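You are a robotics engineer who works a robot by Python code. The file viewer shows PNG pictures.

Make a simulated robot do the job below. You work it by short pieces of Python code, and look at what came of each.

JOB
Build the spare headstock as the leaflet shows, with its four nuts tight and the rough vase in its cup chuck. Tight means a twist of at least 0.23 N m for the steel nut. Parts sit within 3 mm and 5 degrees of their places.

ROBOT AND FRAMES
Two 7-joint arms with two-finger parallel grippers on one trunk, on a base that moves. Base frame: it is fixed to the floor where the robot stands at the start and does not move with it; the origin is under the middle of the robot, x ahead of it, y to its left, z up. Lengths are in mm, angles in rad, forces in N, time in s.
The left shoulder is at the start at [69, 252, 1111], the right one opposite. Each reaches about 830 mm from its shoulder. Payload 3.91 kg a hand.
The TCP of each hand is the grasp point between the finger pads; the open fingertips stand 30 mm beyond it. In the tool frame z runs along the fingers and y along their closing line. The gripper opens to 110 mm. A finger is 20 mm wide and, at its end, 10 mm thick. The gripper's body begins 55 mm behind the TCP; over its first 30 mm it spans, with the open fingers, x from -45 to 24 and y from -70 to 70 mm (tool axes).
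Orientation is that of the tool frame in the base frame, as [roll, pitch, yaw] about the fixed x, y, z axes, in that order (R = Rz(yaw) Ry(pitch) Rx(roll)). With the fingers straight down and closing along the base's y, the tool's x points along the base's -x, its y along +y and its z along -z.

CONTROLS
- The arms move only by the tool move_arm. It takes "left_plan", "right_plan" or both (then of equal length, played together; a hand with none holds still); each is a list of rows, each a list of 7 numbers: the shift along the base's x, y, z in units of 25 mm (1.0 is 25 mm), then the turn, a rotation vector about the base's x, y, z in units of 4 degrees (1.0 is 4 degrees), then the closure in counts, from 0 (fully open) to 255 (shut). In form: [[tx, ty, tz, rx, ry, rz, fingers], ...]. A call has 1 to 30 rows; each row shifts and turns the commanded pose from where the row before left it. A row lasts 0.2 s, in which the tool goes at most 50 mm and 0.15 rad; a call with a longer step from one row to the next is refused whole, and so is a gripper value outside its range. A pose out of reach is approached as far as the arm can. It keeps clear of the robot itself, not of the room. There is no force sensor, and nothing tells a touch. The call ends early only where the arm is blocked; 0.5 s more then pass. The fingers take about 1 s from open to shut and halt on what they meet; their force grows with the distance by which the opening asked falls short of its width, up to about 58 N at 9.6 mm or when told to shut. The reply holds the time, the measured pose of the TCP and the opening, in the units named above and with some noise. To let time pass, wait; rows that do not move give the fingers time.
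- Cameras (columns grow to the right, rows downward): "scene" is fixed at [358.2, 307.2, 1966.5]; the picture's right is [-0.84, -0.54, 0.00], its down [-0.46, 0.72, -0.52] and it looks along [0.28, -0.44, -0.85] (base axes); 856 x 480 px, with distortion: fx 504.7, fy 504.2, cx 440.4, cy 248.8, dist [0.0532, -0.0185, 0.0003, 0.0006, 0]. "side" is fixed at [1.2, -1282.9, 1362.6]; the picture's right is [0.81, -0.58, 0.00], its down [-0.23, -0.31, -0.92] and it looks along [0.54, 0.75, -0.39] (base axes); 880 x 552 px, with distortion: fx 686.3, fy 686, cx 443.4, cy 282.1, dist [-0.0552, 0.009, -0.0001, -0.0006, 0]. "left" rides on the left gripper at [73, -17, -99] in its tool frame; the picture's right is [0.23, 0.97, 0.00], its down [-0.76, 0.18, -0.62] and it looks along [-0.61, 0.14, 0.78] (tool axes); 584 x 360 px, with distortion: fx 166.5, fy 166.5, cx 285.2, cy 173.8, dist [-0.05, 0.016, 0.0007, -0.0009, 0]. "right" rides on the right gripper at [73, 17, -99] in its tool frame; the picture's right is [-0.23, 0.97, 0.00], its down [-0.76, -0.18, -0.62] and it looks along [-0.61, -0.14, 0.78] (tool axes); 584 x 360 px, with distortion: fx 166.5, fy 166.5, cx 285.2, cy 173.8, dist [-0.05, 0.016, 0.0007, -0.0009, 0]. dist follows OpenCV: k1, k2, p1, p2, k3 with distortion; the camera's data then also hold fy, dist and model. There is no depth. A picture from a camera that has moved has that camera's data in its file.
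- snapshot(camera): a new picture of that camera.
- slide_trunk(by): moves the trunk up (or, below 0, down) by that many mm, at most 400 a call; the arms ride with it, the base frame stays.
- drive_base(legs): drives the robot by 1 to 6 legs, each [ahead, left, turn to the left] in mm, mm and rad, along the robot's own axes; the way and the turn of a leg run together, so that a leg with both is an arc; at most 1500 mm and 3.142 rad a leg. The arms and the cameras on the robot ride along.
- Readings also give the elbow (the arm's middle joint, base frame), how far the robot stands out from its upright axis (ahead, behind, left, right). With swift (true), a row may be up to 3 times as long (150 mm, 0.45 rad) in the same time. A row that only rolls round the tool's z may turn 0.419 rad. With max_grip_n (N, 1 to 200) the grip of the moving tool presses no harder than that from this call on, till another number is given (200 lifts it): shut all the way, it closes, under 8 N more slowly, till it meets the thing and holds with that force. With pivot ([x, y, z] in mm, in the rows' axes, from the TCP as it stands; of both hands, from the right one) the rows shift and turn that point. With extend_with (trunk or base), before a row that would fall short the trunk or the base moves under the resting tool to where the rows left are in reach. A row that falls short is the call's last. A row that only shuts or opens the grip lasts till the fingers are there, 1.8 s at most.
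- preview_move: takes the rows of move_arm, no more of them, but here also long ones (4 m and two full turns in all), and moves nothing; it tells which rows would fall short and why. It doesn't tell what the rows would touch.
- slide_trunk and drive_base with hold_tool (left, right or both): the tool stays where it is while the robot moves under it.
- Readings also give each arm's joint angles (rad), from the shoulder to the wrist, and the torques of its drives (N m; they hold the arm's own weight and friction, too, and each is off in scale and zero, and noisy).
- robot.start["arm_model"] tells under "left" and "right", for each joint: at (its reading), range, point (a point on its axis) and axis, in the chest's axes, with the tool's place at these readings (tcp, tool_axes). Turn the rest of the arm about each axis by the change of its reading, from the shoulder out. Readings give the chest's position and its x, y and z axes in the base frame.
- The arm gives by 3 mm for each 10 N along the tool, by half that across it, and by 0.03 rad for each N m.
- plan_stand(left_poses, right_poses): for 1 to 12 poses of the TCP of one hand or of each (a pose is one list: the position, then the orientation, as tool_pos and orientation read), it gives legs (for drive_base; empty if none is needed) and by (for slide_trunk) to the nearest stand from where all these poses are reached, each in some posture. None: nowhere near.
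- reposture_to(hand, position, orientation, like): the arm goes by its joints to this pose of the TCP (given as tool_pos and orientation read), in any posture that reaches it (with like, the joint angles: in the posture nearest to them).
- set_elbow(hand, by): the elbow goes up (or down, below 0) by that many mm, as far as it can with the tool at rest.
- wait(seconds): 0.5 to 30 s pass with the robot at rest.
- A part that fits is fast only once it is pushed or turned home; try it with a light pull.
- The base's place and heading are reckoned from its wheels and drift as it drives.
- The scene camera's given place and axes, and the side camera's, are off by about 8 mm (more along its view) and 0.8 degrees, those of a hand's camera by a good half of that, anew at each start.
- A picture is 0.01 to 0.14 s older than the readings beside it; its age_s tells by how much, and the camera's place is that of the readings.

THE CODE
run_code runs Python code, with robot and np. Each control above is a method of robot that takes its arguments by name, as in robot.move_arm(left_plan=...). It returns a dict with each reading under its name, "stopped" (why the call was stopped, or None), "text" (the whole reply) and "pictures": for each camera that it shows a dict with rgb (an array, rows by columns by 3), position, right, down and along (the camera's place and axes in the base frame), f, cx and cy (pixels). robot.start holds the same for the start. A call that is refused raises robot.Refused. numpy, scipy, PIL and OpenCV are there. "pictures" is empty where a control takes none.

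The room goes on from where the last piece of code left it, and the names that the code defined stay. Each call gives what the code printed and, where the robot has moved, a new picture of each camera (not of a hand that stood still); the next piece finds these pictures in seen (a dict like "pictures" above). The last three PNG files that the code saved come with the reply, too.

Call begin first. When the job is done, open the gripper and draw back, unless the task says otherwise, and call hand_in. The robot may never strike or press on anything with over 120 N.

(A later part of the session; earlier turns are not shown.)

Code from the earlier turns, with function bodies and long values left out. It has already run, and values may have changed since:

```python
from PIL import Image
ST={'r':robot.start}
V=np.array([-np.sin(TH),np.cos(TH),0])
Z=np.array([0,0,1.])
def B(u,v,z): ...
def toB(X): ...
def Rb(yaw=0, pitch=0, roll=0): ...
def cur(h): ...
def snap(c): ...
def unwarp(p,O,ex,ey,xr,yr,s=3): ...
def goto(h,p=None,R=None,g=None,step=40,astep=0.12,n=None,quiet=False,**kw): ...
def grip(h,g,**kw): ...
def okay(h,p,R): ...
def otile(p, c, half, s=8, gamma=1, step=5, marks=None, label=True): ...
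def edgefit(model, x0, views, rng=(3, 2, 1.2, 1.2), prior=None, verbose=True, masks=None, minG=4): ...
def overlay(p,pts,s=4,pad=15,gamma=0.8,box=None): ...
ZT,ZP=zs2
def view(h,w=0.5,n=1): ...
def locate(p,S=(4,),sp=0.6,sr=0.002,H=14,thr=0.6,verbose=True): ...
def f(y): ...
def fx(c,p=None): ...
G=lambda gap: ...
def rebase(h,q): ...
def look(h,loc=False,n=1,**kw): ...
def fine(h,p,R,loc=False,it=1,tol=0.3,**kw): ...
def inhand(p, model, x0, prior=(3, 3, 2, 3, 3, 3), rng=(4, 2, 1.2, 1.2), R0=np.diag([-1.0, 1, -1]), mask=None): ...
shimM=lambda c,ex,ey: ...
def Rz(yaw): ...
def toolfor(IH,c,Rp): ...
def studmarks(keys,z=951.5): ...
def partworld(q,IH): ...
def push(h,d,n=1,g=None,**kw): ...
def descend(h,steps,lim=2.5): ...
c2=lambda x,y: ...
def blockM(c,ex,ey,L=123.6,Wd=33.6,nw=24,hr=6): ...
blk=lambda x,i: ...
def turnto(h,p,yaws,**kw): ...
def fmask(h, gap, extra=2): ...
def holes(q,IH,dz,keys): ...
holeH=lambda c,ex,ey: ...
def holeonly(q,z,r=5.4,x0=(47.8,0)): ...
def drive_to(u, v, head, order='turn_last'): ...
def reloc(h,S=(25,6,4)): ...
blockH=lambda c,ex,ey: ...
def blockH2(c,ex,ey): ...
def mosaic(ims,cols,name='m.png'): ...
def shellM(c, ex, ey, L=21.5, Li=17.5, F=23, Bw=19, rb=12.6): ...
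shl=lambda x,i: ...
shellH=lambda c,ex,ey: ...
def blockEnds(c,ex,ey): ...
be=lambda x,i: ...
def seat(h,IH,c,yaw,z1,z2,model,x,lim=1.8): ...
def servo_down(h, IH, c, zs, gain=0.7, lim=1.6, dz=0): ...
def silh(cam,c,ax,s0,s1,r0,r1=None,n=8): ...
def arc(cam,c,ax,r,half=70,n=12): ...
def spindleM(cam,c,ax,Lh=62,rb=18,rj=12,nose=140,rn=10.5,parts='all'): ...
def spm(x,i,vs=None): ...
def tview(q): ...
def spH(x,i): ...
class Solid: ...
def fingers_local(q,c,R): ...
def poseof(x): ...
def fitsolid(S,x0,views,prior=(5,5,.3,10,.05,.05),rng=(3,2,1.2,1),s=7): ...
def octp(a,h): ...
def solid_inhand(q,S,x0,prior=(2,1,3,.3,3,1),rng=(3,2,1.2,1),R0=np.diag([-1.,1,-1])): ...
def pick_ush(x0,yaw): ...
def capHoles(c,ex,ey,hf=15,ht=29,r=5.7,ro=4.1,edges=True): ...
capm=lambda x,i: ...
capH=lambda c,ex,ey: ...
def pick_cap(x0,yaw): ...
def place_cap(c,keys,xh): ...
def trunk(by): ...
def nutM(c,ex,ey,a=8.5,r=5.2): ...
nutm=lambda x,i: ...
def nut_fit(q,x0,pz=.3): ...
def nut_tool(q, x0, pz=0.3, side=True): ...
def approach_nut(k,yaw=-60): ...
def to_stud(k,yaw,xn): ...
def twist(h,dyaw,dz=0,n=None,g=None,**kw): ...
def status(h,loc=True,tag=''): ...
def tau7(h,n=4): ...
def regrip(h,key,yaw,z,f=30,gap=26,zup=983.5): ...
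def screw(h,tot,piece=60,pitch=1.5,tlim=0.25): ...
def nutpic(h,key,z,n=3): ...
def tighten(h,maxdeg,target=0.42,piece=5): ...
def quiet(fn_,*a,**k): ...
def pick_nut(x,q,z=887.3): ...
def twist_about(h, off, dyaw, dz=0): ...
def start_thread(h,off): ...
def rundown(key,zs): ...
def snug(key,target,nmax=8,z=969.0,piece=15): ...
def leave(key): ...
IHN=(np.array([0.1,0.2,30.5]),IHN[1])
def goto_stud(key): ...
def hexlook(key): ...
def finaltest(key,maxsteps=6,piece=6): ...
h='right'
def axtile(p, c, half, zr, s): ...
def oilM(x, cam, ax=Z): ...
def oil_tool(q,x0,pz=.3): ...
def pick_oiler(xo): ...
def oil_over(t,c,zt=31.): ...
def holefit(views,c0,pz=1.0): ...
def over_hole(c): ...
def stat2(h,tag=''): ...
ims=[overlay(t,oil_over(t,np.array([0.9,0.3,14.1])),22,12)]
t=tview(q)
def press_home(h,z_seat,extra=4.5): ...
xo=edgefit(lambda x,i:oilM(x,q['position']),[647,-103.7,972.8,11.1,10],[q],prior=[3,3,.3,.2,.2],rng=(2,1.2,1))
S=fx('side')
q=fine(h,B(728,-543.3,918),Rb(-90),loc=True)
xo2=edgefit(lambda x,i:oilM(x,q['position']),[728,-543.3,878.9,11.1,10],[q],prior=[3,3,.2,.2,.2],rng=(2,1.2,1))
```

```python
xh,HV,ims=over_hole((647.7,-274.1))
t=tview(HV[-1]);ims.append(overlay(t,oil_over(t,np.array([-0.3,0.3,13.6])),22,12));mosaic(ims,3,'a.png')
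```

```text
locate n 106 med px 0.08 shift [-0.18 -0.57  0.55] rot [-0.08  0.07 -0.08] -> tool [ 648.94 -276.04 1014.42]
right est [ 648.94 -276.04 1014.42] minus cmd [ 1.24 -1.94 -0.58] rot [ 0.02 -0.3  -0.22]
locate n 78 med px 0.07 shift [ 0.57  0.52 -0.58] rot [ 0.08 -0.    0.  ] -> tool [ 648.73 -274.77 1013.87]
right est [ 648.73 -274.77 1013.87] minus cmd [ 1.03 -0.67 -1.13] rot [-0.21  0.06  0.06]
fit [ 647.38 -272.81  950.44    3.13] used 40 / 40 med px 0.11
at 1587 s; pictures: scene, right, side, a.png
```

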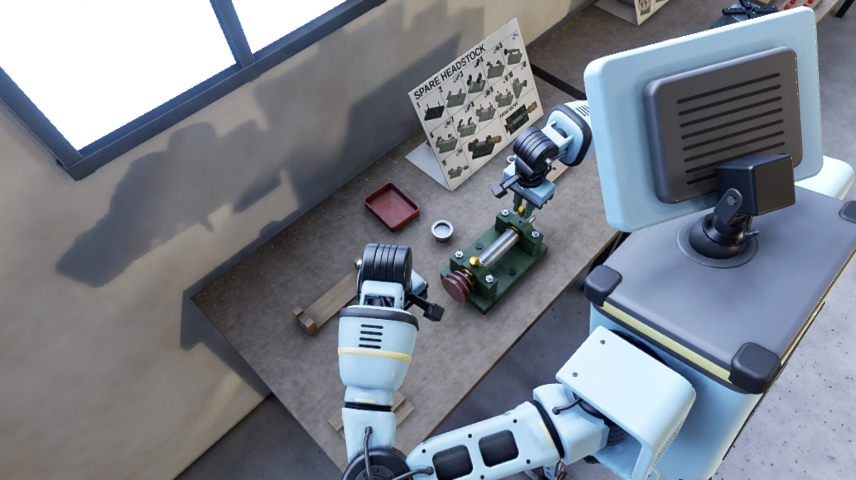

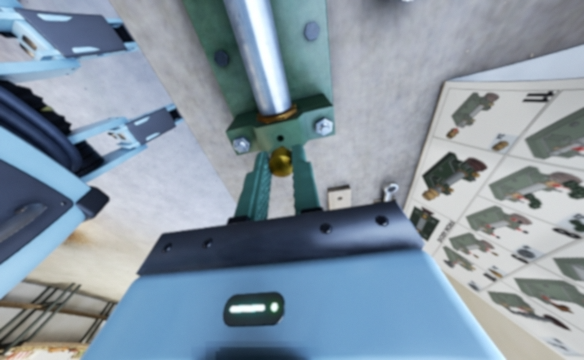

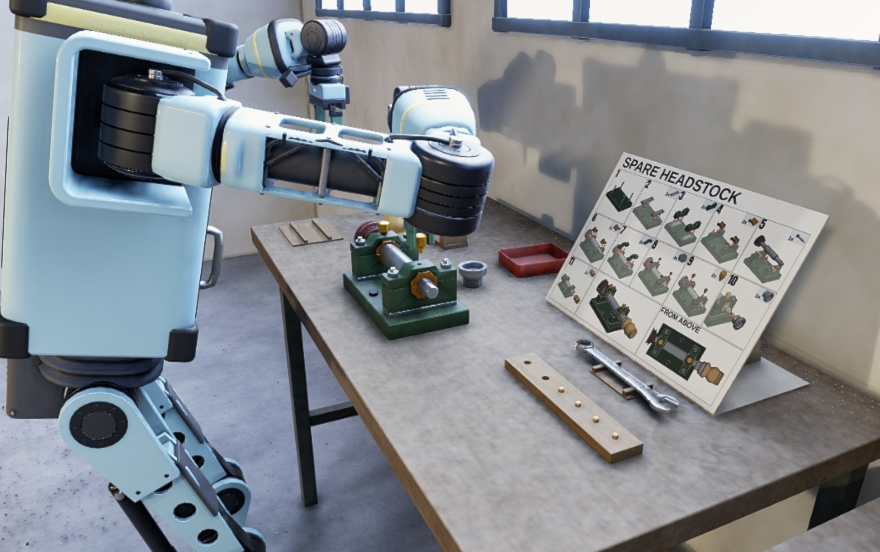

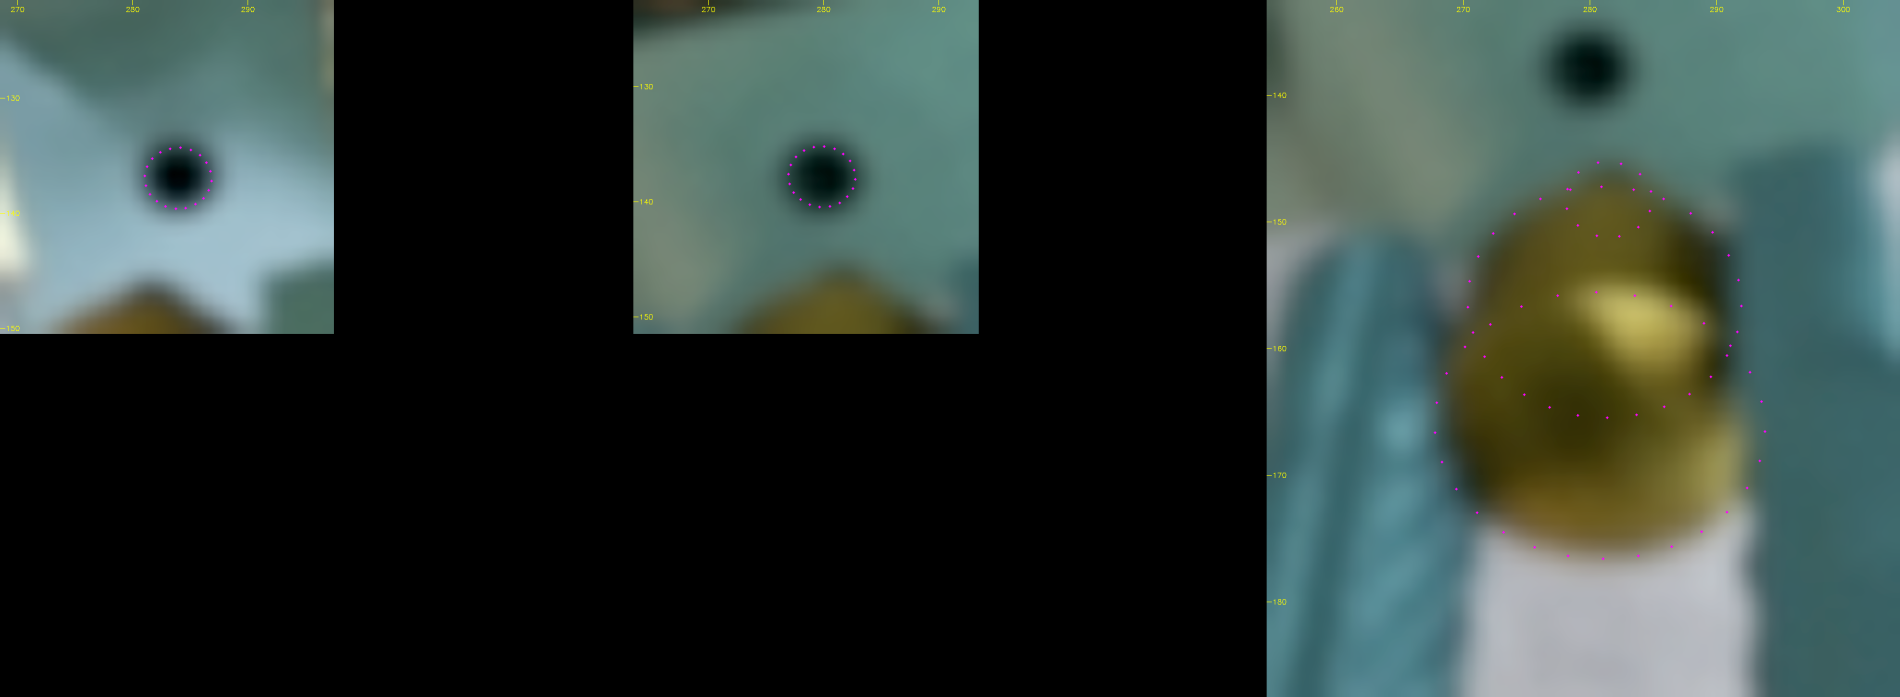

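```python
IHO=(np.array([-0.45,0.3,44.0]),IHN[1])
rebase(h,HV[-1]);goto(h,cur(h)[0],Rb(-90),quiet=True)
ok,q=servo_down(h,IHO,np.array([647.4,-273.0]),[960,955,952.5,951.5,949,947,945,943.8],lim=1.2)
if ok:
    q=press_home(h,986.9,extra=7)
t=tview(q);ims=[overlay(t,oil_over(t,np.array([-0.3,0.3,13.6])),22,12)]
S=fx('side');ims.append(axtile(S,B(647.4,-273,960),30,(930,990),10));mosaic(ims,2,'a.png')
```

```text
part [ 648.39 -276.24  969.8 ] err [ 0.99 -3.24] lag -0.1
part [ 648.22 -273.96  959.96] err [ 0.82 -0.96] lag -0.1
part [ 647.5  -273.29  955.43] err [ 0.1  -0.29] lag 0.3
part [ 647.37 -273.31  952.22] err [-0.03 -0.31] lag 0.0
part [ 647.68 -273.32  951.31] err [ 0.28 -0.32] lag -0.1
part [ 647.35 -273.36  948.89] err [-0.05 -0.36] lag -0.3
part [ 647.06 -273.32  947.22] err [-0.34 -0.32] lag -0.0
part [ 647.44 -273.13  945.21] err [ 0.04 -0.13] lag 0.2
part [ 647.41 -272.94  944.2 ] err [0.01 0.06] lag 0.6
down tool [ 647.42 -272.09  988.09] lag [-0.07 -1.38  0.19] tau [17.91, -0.69, 7.67, 2.28, -0.39, -0.31, -0.07]
down tool [ 647.17 -272.2   986.07] lag [-0.32 -1.49  0.67] tau [17.47, -0.07, 7.11, 2.31, -0.13, -0.01, -0.06]
down tool [ 647.43 -272.67  985.67] lag [-0.06 -1.96  5.77] tau [12.59, -2.24, 3.4, 2.06, -0.09, -1.06, -0.02]
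neutral tool [ 647.54 -272.7   985.63] lag [ 0.05 -1.99 -0.04] tau [17.31, -1.65, 7.41, 2.84, -0.04, -0.61, -0.07]
pull tool [ 647.47 -272.68  985.58] lag [-0.02 -1.97 -1.29] tau [17.86, -1.85, 8.19, 3.14, 0.02, -0.72, -0.06]
press tool [ 647.5  -272.63  985.58] lag [ 0.01 -1.92  2.91] tau [14.89, -1.72, 5.49, 2.35, -0.03, -1.01, -0.01]
neutral tool [ 647.48 -272.7   985.57] lag [-0.01 -1.98  0.39] tau [17.36, -1.57, 7.54, 2.84, -0.02, -0.73, -0.03]
rise under pull -0.08713738858159559
at 1611 s; pictures: scene, right, side, a.png
```

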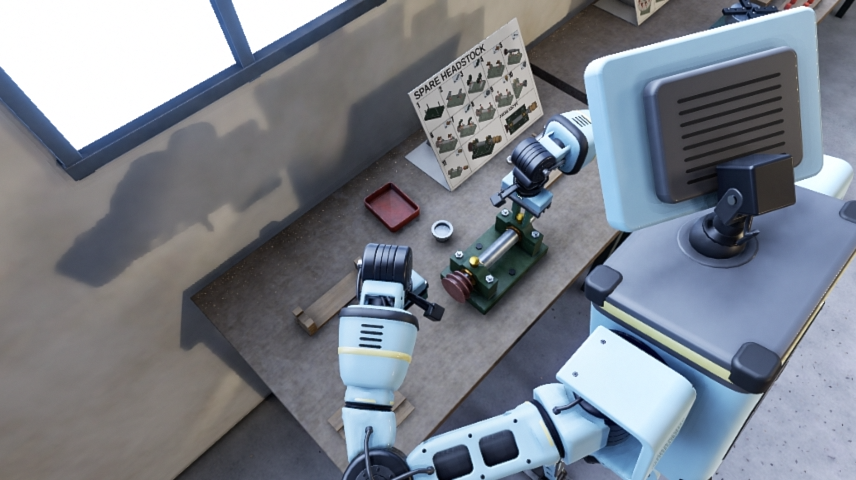

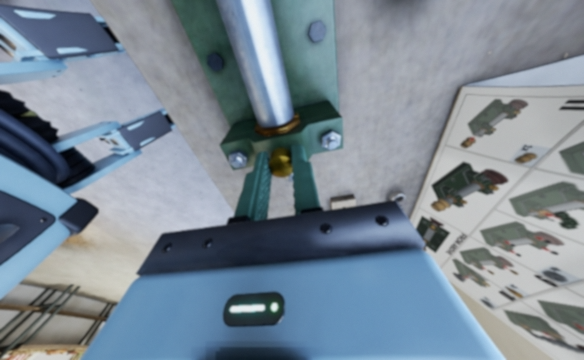

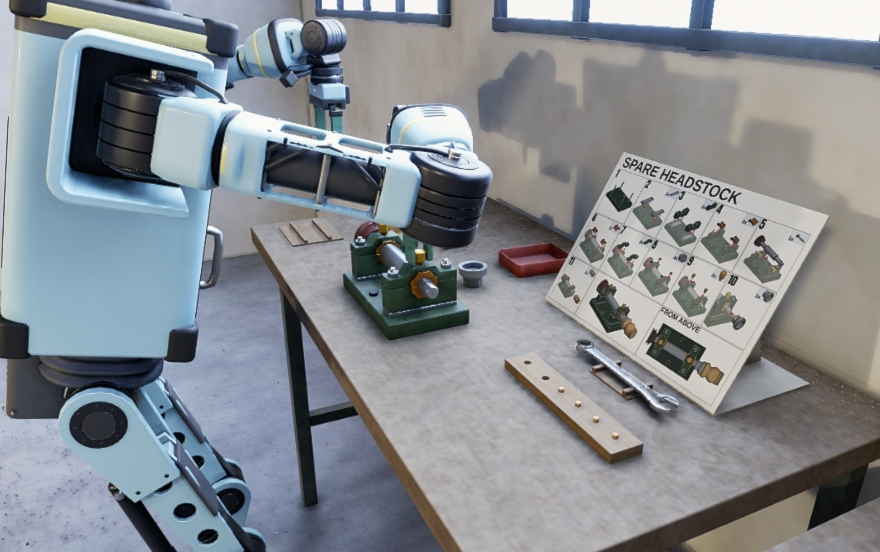

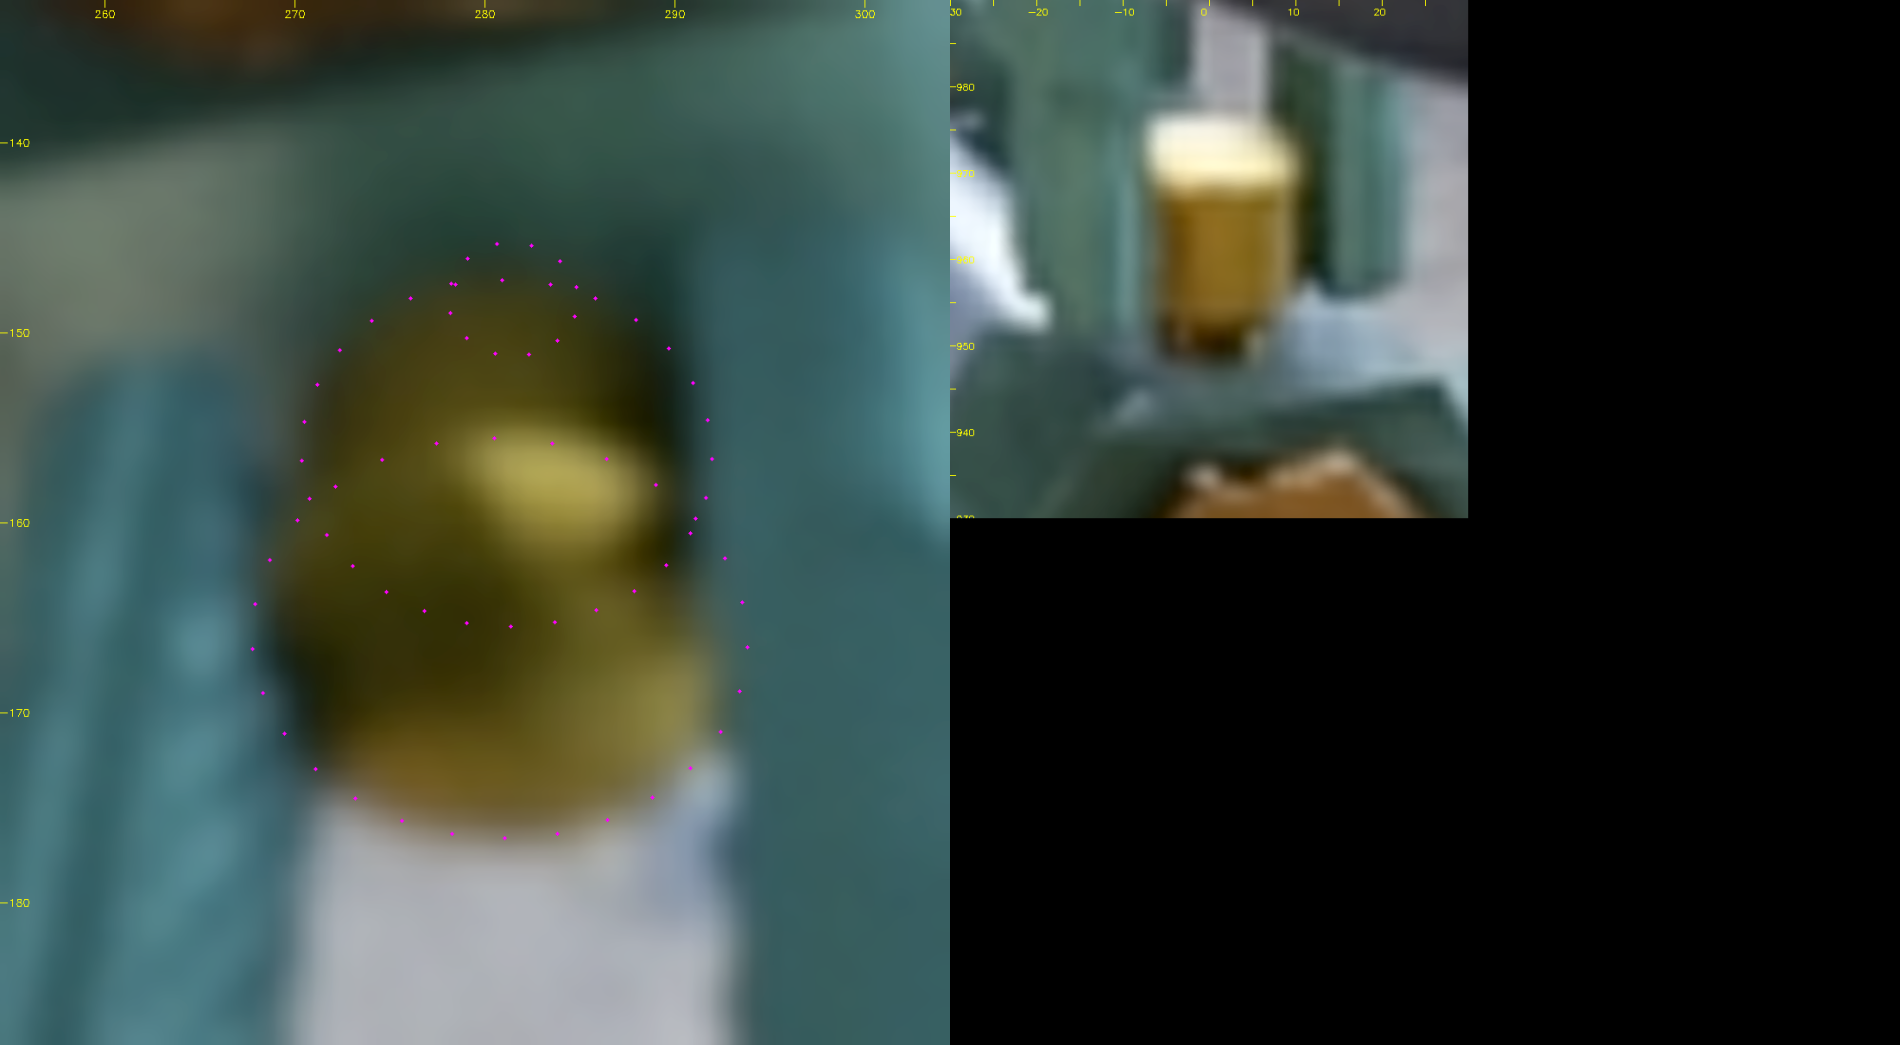

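```python
q=stat2(h,'now');t=q['tool'][0]
goto(h,t.copy(),quiet=True);q=stat2(h,'neutral')
for s in (1.2,1.0):
    goto(h,cur(h)[0]+Z*s,quiet=True);q=stat2(h,'pull')
p=cur(h)[0].copy()
for z in (t[2]-1,t[2]-6,t[2]-0.5):
    p[2]=z;goto(h,p.copy(),quiet=True);q=stat2(h,'press')
```

```text
now tool [ 647.49 -272.67  985.56] lag [ 0.   -1.95  0.39] tau [17.2, -2.05, 7.61, 2.81, 0.02, -0.75, -0.05]
neutral tool [ 647.56 -272.73  985.6 ] lag [ 0.07 -0.07  0.04] tau [17.24, 1.11, 6.52, 2.16, -0.13, 0.78, -0.09]
pull tool [ 647.53 -272.73  985.59] lag [ 0.04 -0.06 -1.17] tau [17.93, 1.43, 6.88, 2.39, -0.13, 0.95, -0.05]
pull tool [ 647.49 -272.76  985.54] lag [-0.01 -0.09 -2.22] tau [19.04, 1.35, 7.63, 2.48, -0.09, 1.02, -0.11]
press tool [ 647.51 -272.79  985.54] lag [ 0.02 -0.12  0.98] tau [16.38, 1.57, 5.59, 2.18, -0.16, 0.82, -0.05]
press tool [ 647.43 -272.71  985.54] lag [-0.06 -0.04  5.98] tau [12.27, 1.25, 2.57, 1.22, -0.31, 0.54, -0.05]
press tool [ 647.56 -272.85  985.55] lag [ 0.07 -0.18  0.49] tau [17.3, 1.49, 6.7, 1.86, -0.19, 0.95, -0.02]
at 1626 s; pictures: scene, side
```

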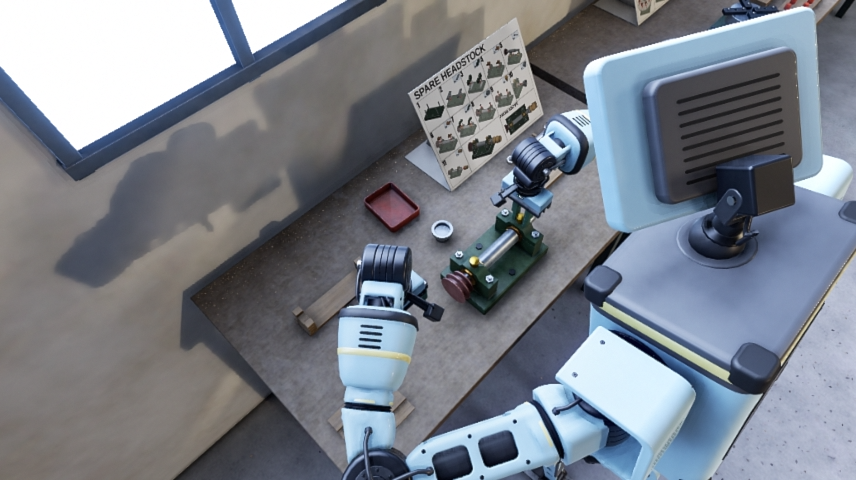

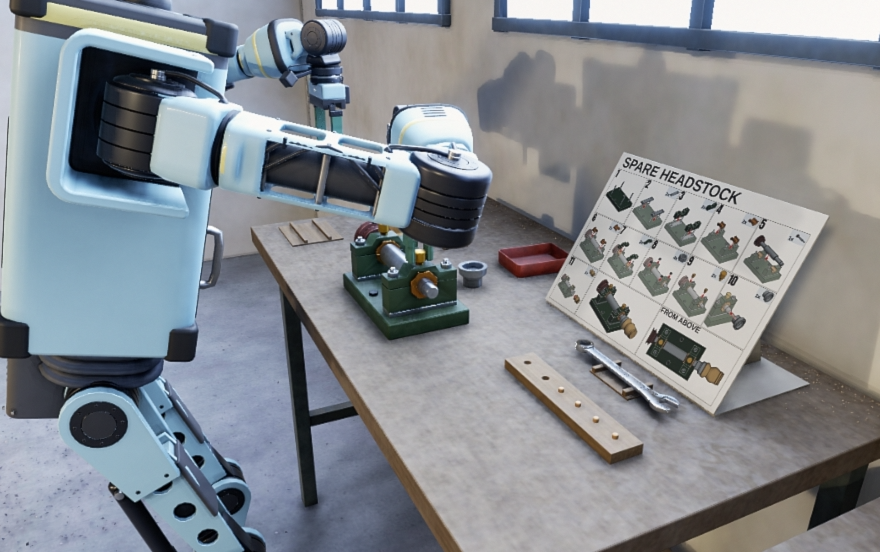

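```python
goto(h,cur(h)[0]+V*0.95+Z*0.5,quiet=True);q=stat2(h,'neutral')
for s in (1.2,1.0):
    goto(h,cur(h)[0]+Z*s,quiet=True);q=stat2(h,'pull')
p=cur(h)[0].copy()
for z in (t[2]-1,t[2]-6,t[2]-0.5):
    p[2]=z;goto(h,p.copy(),quiet=True);q=stat2(h,'press')
```

```text
neutral tool [ 647.37 -272.81  985.53] lag [-0.12 -1.09 -0.03] tau [16.73, 0.66, 6.1, 2.55, 0.18, 0.73, -0.07]
pull tool [ 647.32 -272.82  985.53] lag [-0.17 -1.1  -1.23] tau [17.99, -0.13, 8.11, 2.71, -0.06, 0.2, -0.06]
pull tool [ 647.34 -272.83  985.51] lag [-0.16 -1.12 -2.25] tau [19.45, -0.18, 9.0, 2.75, -0.16, 0.14, -0.05]
press tool [ 647.36 -272.78  985.53] lag [-0.13 -1.07  0.97] tau [17.08, -0.3, 6.86, 2.55, -0.16, 0.01, -0.07]
press tool [ 647.25 -272.75  985.52] lag [-0.24 -1.03  5.95] tau [13.19, -0.13, 3.61, 1.77, -0.25, -0.29, -0.06]
press tool [ 647.3  -272.78  985.52] lag [-0.19 -1.06  0.45] tau [17.61, -0.51, 7.16, 2.37, -0.17, 0.07, -0.1]
at 1638 s; pictures: scene, side
```

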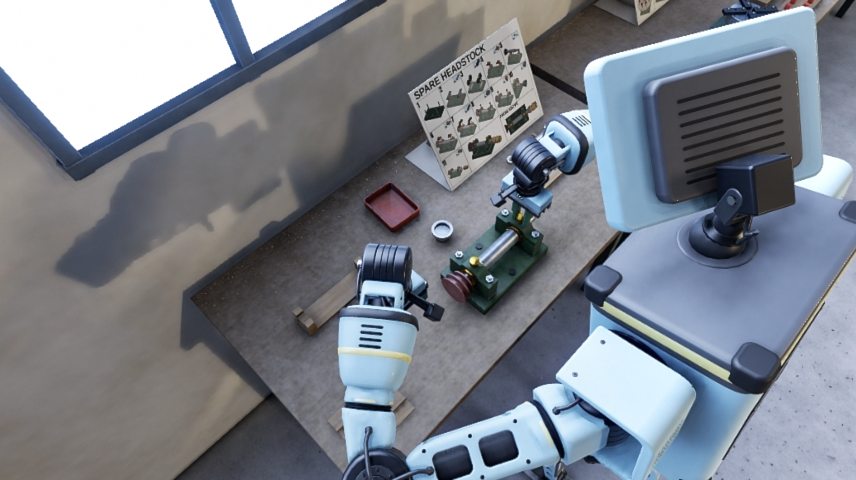

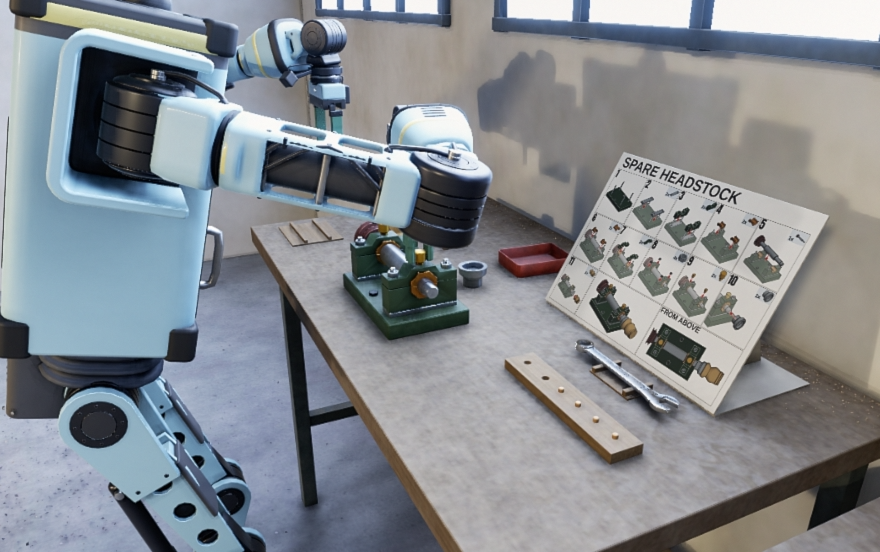

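```python
grip(h,G(40))
goto(h,cur(h)[0]+Z*35,step=10,quiet=True);q=look(h,True,n=2)
xoR=edgefit(lambda x,i:oilM(x,q['position']),[647.4,-273,972.5,11.1,10],[q],prior=[3,3,.3,.2,.2],rng=(2,1.2,1))
goto(h,B(647,-103.7,1022),Rb(-90),step=30,quiet=True)
q=fine(h,B(646.8,-103.7,1005),Rb(-90),loc=True,step=10)
q=fine(h,B(646.8,-103.7,986.5),Rb(-90),loc=True,step=10)
print('free torques',ST['r']['right_joint torques'])
grip(h,255,max_grip_n=45);q=stat2(h,'gripped')
zs=q['tool'][0][2];p=cur(h)[0].copy();z0=p[2]
for dz in (-3,-7.5,0,1.2,2.2):
    p[2]=z0+dz;goto(h,p.copy(),quiet=True);q=stat2(h,'dz %.1f'%dz)
```

```text
right gap 40.1
locate n 91 med px 0.09 shift [-0.34  0.01  0.09] rot [0.03 0.05 0.03] -> tool [ 647.63 -273.03 1019.63]
right est [ 647.63 -273.03 1019.63] minus cmd [ 0.13 -1.31 -0.43] rot [-0.19  0.04  0.07]
fit [ 647.66 -272.8   972.54   11.35   10.07] used 36 / 36 med px 0.18
locate n 77 med px 0.11 shift [ 0.31  0.34 -0.39] rot [0.05 0.08 0.  ] -> tool [ 646.15 -105.16 1005.05]
right est [ 646.15 -105.16 1005.05] minus cmd [-0.65 -1.46  0.05] rot [-0.18  0.02  0.05]
locate n 78 med px 0.13 shift [0.57 0.12 0.18] rot [ 0.03  0.03 -0.03] -> tool [ 646.68 -103.3  1005.07]
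right est [ 646.68 -103.3  1005.07] minus cmd [-0.12  0.4   0.07] rot [-0.2   0.01  0.07]
locate n 76 med px 0.11 shift [0.71 0.36 0.03] rot [ 0.07 -0.02 -0.04] -> tool [ 647.38 -103.46  986.43]
right est [ 647.38 -103.46  986.43] minus cmd [ 0.58  0.24 -0.07] rot [ 0.48 -0.03 -0.03]
locate n 69 med px 0.11 shift [ 0.04 -0.24  0.02] rot [ 0.01 -0.   -0.07] -> tool [ 646.61 -103.41  986.67]
right est [ 646.61 -103.41  986.67] minus cmd [-0.19  0.29  0.17] rot [-0.29  0.06 -0.02]
free torques [17.94, -2.08, 6.78, 2.57, -0.05, 0.1, -0.02]
right gap 21.1
gripped tool [ 646.69 -103.52  986.61] lag [-0.11  0.18  0.11] tau [17.9, -2.18, 7.0, 2.51, -0.03, 0.09, -0.07]
dz -3.0 tool [ 646.81 -103.51  986.6 ] lag [0.01 0.19 3.1 ] tau [15.4, -2.14, 4.42, 2.13, 0.06, -0.08, -0.07]
dz -7.5 tool [ 646.63 -103.66  986.54] lag [-0.17  0.04  7.54] tau [12.67, -1.61, 2.55, 1.71, -0.08, -0.45, -0.05]
dz 0.0 tool [ 646.69 -103.62  986.53] lag [-0.11  0.08  0.03] tau [18.29, -2.57, 7.55, 2.25, -0.15, 0.07, -0.04]
dz 1.2 tool [ 646.71 -103.62  986.54] lag [-0.09  0.08 -1.16] tau [19.32, -2.41, 7.9, 2.77, -0.17, 0.06, -0.05]
dz 2.2 tool [ 646.72 -103.64  986.51] lag [-0.08  0.06 -2.19] tau [20.51, -2.17, 9.0, 2.74, -0.27, 0.12, -0.1]
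at 1660 s; pictures: scene, right, side
```

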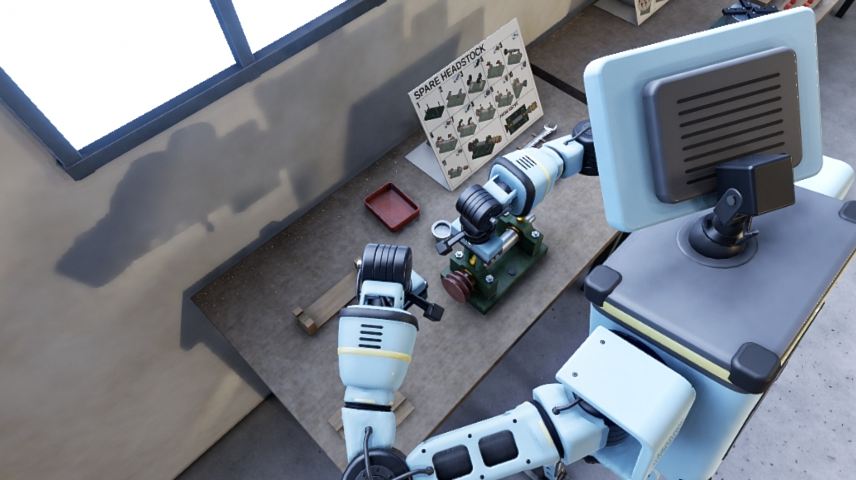

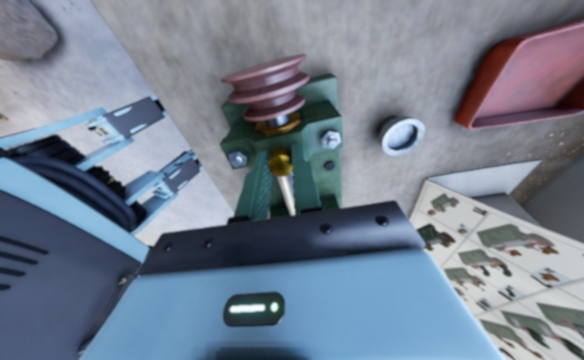

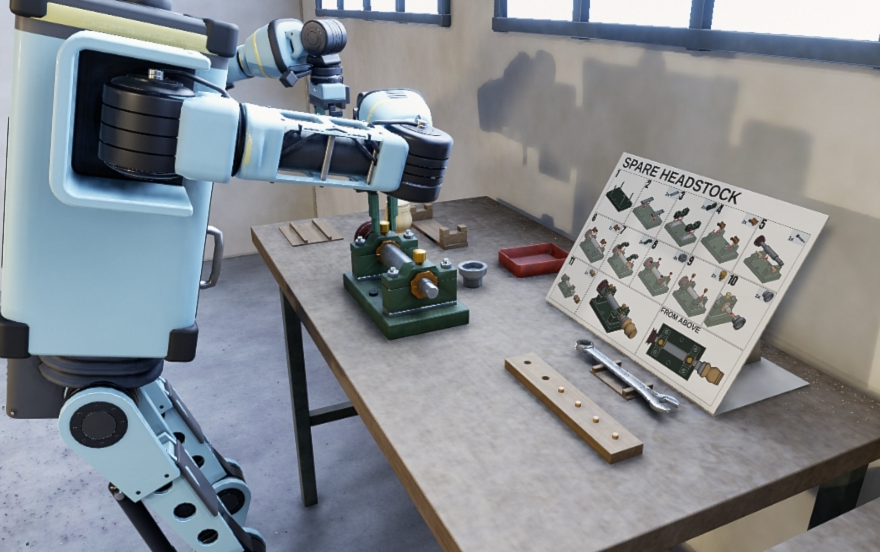

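```python
for dz in (-5,-0.5):
    p[2]=z0+dz;goto(h,p.copy(),quiet=True);q=stat2(h,'dz %.1f'%dz)
grip(h,G(40))
goto(h,cur(h)[0]+Z*50,step=12,quiet=True)
def ispic(v): return isinstance(v,dict) and 'rgb' in v
out=[]
for k,v in list(globals().items()):
    if ispic(v): out.append((k,v.get('cam'),np.round(toB(np.array(v['position']))).tolist()))
    elif isinstance(v,(list,tuple)) and len(v) and ispic(v[0]): out.append((k,len(v)))
print(out)
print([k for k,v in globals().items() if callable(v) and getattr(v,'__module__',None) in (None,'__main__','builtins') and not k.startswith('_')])
```

```text
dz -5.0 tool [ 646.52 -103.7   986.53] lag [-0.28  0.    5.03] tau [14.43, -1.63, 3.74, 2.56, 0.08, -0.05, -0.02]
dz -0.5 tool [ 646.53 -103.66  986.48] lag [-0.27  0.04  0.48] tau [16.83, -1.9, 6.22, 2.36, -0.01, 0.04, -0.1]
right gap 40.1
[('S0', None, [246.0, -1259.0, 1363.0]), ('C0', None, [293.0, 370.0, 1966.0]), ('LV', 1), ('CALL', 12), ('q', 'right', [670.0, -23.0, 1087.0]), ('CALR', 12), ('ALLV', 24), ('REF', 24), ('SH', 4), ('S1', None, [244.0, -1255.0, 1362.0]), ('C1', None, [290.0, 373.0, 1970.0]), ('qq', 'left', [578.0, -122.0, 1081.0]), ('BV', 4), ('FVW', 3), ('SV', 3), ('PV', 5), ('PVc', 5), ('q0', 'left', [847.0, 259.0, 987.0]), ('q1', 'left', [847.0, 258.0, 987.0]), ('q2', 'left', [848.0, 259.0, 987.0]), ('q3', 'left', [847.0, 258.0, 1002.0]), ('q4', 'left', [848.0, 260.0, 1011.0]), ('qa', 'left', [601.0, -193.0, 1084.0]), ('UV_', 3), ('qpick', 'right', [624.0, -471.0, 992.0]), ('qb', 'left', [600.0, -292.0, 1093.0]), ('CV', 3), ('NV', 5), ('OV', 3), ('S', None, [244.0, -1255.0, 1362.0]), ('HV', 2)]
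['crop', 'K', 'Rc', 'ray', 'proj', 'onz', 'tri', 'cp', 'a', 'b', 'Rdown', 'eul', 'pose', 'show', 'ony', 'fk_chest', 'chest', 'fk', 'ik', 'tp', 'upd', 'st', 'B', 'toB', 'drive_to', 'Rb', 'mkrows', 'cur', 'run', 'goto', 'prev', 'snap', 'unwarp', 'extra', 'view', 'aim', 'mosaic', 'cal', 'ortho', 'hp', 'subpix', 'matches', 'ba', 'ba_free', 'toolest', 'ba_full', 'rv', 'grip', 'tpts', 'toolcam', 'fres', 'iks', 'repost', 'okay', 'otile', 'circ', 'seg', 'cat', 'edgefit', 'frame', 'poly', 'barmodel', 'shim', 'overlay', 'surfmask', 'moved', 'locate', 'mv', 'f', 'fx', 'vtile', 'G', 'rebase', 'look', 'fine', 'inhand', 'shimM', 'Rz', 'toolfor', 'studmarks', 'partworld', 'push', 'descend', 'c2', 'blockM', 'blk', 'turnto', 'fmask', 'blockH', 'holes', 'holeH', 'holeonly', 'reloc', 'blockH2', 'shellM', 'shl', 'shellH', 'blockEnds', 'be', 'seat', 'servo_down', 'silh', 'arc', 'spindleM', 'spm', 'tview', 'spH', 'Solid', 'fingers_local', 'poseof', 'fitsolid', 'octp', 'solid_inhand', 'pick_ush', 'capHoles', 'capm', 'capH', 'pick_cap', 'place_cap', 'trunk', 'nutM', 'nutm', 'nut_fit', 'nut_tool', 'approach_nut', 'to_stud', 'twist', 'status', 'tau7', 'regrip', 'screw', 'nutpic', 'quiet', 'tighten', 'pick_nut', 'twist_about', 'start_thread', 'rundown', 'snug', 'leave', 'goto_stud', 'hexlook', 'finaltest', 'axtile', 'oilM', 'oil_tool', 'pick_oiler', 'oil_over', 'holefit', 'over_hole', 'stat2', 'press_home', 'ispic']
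at 1668 s; pictures: scene, right, side
```

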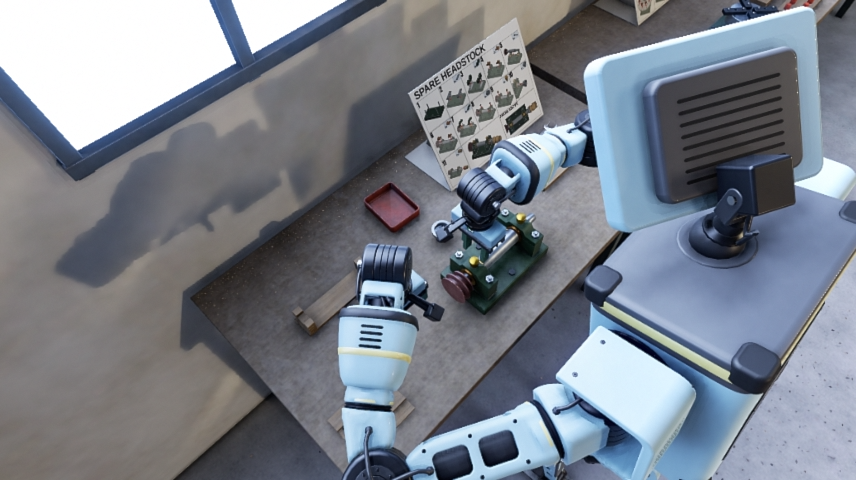

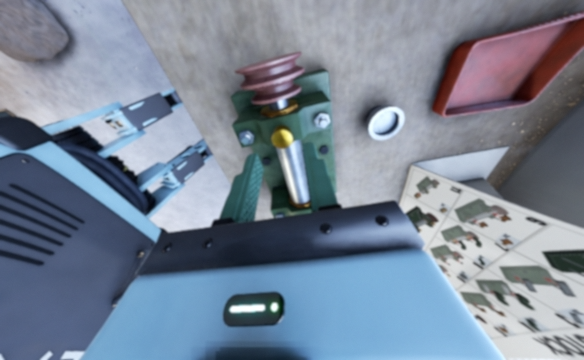

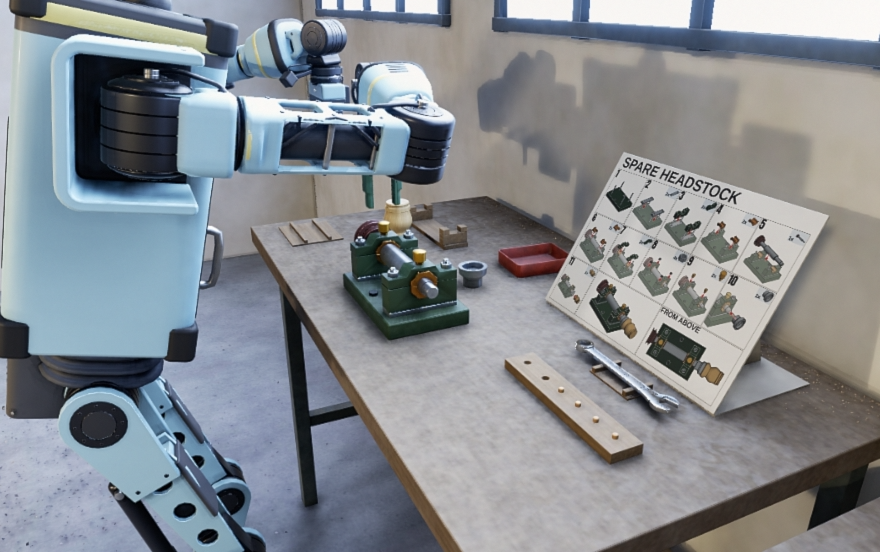

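```python
goto(h,B(700,-480,1040),Rb(0),step=35,quiet=True)
LO=B(890,-290,ZT+2);LY=B(1041,-290,1105)-LO;LY/=np.linalg.norm(LY);LX=-V
for p_,R_ in [(B(800,-600,960),Rb(0,30)),(B(800,-600,960),Rb(-180,-20)),(B(810,-420,960),Rb(0,30))]:
    print(okay(h,p_,R_))
S=fx('side');S['rgb']=np.mean([snap('side')['rgb'] for i in range(6)],0).astype(np.uint8)
im=unwarp(S,LO,LX,LY,(0,420),(0,305),4.2)
Image.fromarray(im).save('a.png')
```

```text
True
True
True
at 1671 s; pictures: scene, right, side, a.png
```

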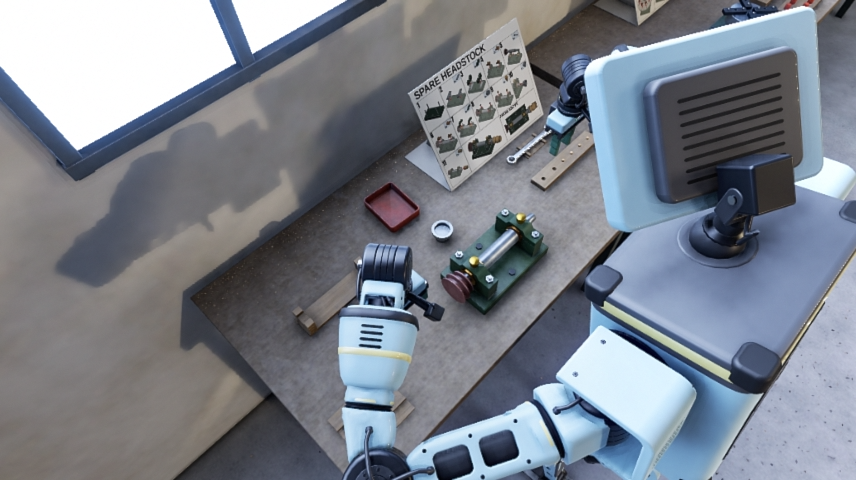

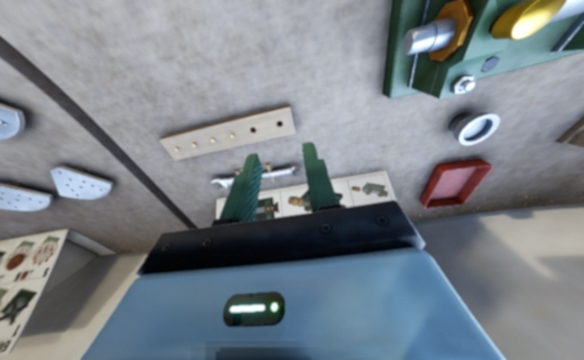

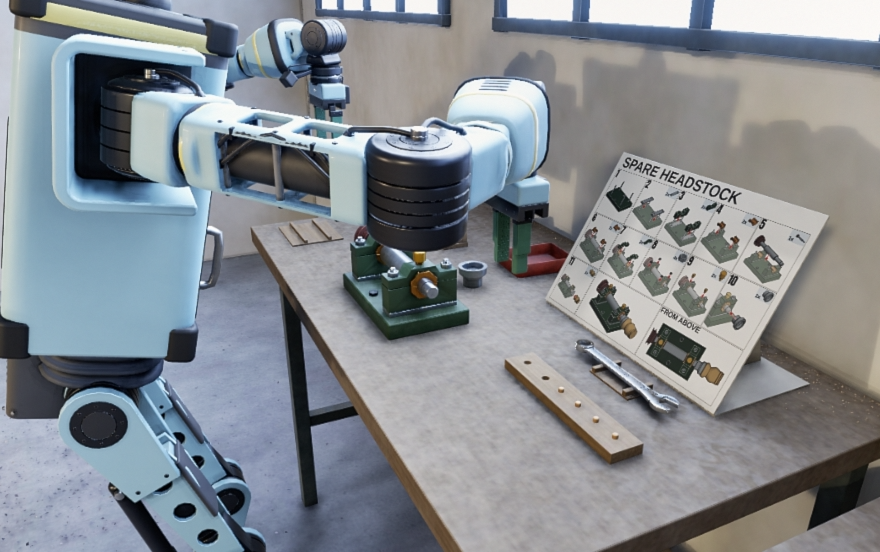

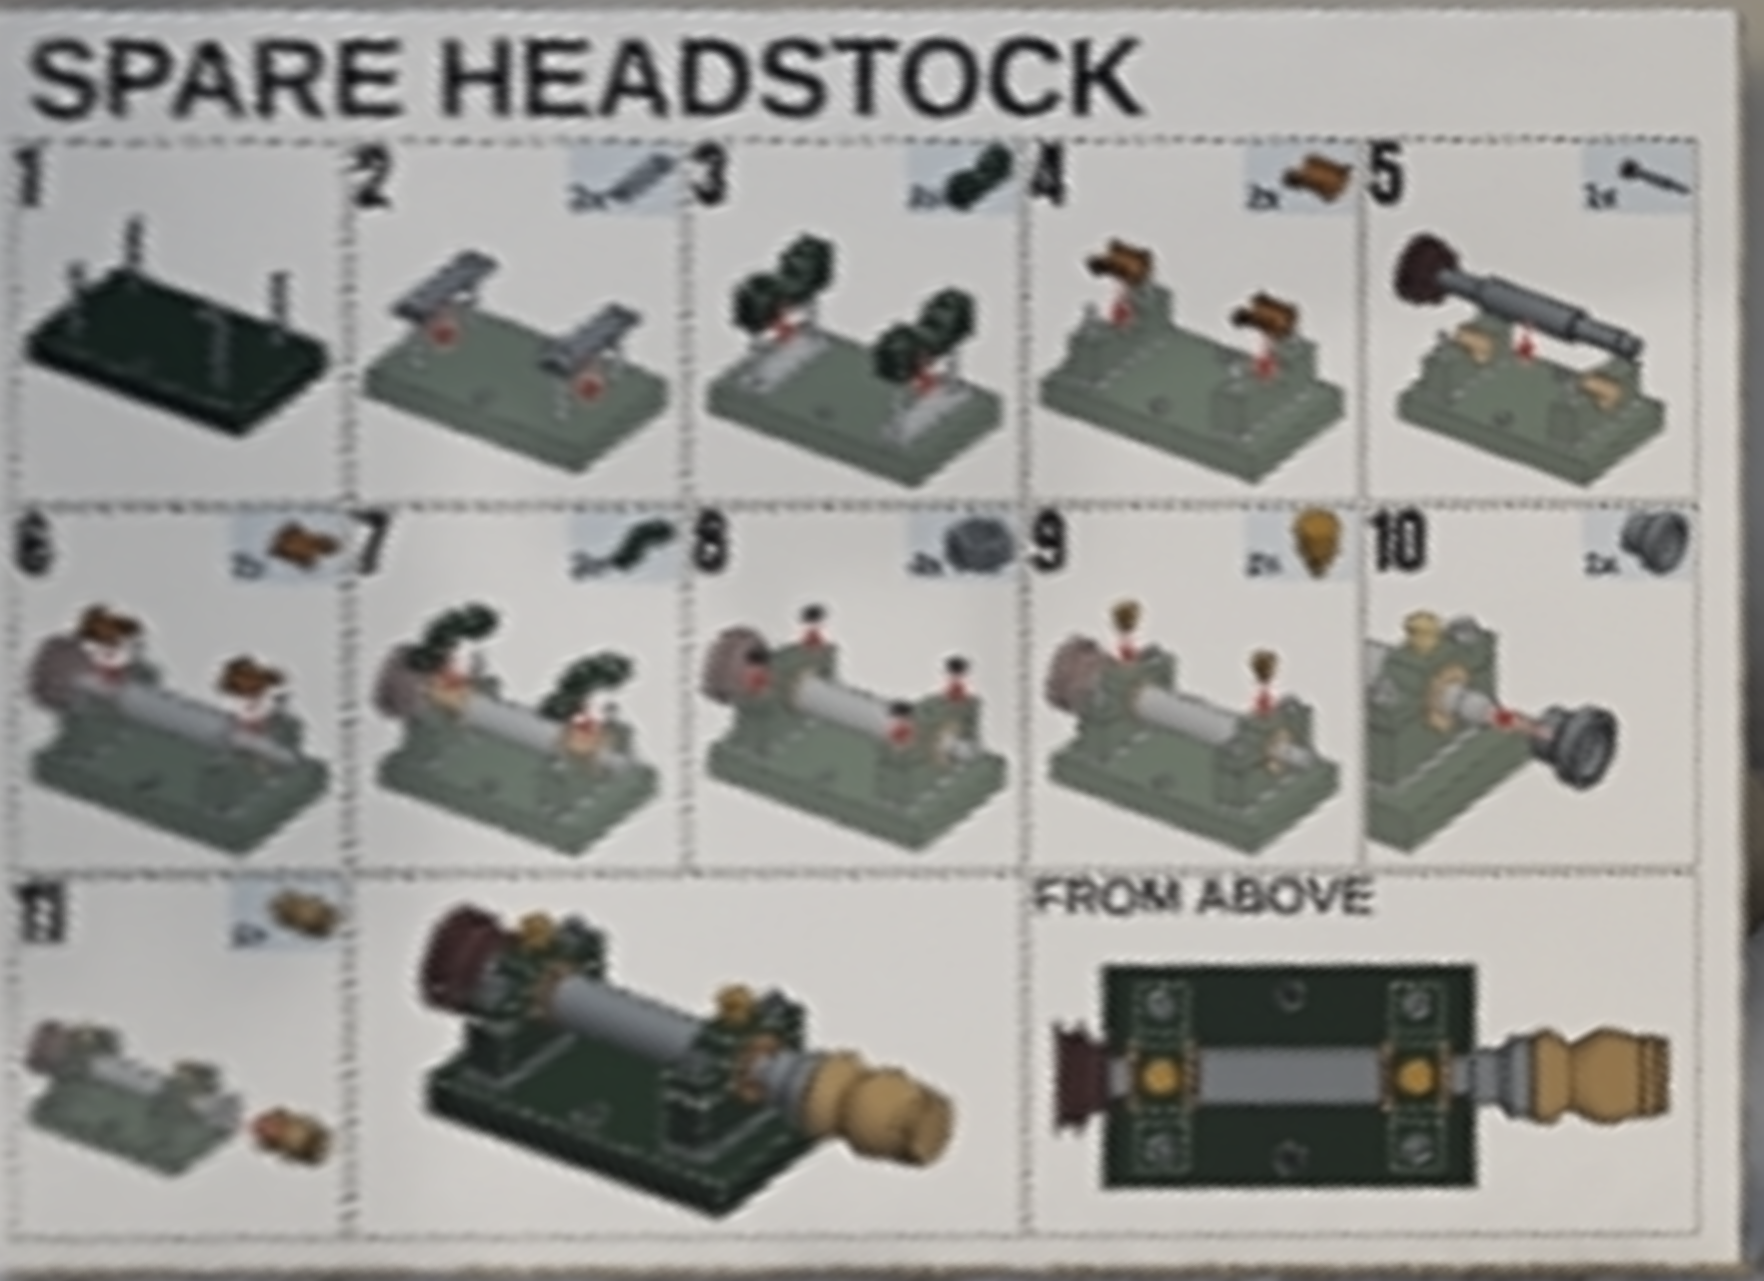

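```python
hl='left'
CK=[]
poses=[(B(790,-120,1040),Rb(-90)),(B(805,-160,945),Rb(-90)),(B(805,-105,935),Rb(-90,40))]
goto(hl,B(700,0,1100),Rb(-60),g=G(100),quiet=True)
for i,(p_,R_) in enumerate(poses):
    if not okay(hl,p_,R_): continue
    goto(hl,p_,R_,quiet=True,step=25)
    if i: CK.append(look(hl,True,n=3))
c=B(804.7,-159.6,860)
ims=[otile(CK[0],(804.7,-159.6,881),40,8),axtile(CK[-1],c,40,(825,905),8),axtile(fx('side'),c,40,(825,905),8)]
mosaic(ims,3,'a.png')
```

```text
locate n 53 med px 0.15 shift [ 0.33 -0.4   0.61] rot [ 0.02  0.03 -0.1 ] -> tool [ 805.84 -160.09  945.24]
left est [ 805.84 -160.09  945.24] minus cmd [ 0.84 -0.09  0.24] rot [ 0.45 -0.04  0.24]
locate n 44 med px 0.16 shift [-0.03  0.45 -0.27] rot [-0.02 -0.   -0.05] -> tool [ 805.55 -105.65  934.32]
left est [ 805.55 -105.65  934.32] minus cmd [ 0.55 -0.65 -0.68] rot [0.21 0.05 0.17]
at 1680 s; pictures: scene, left, side, a.png
```

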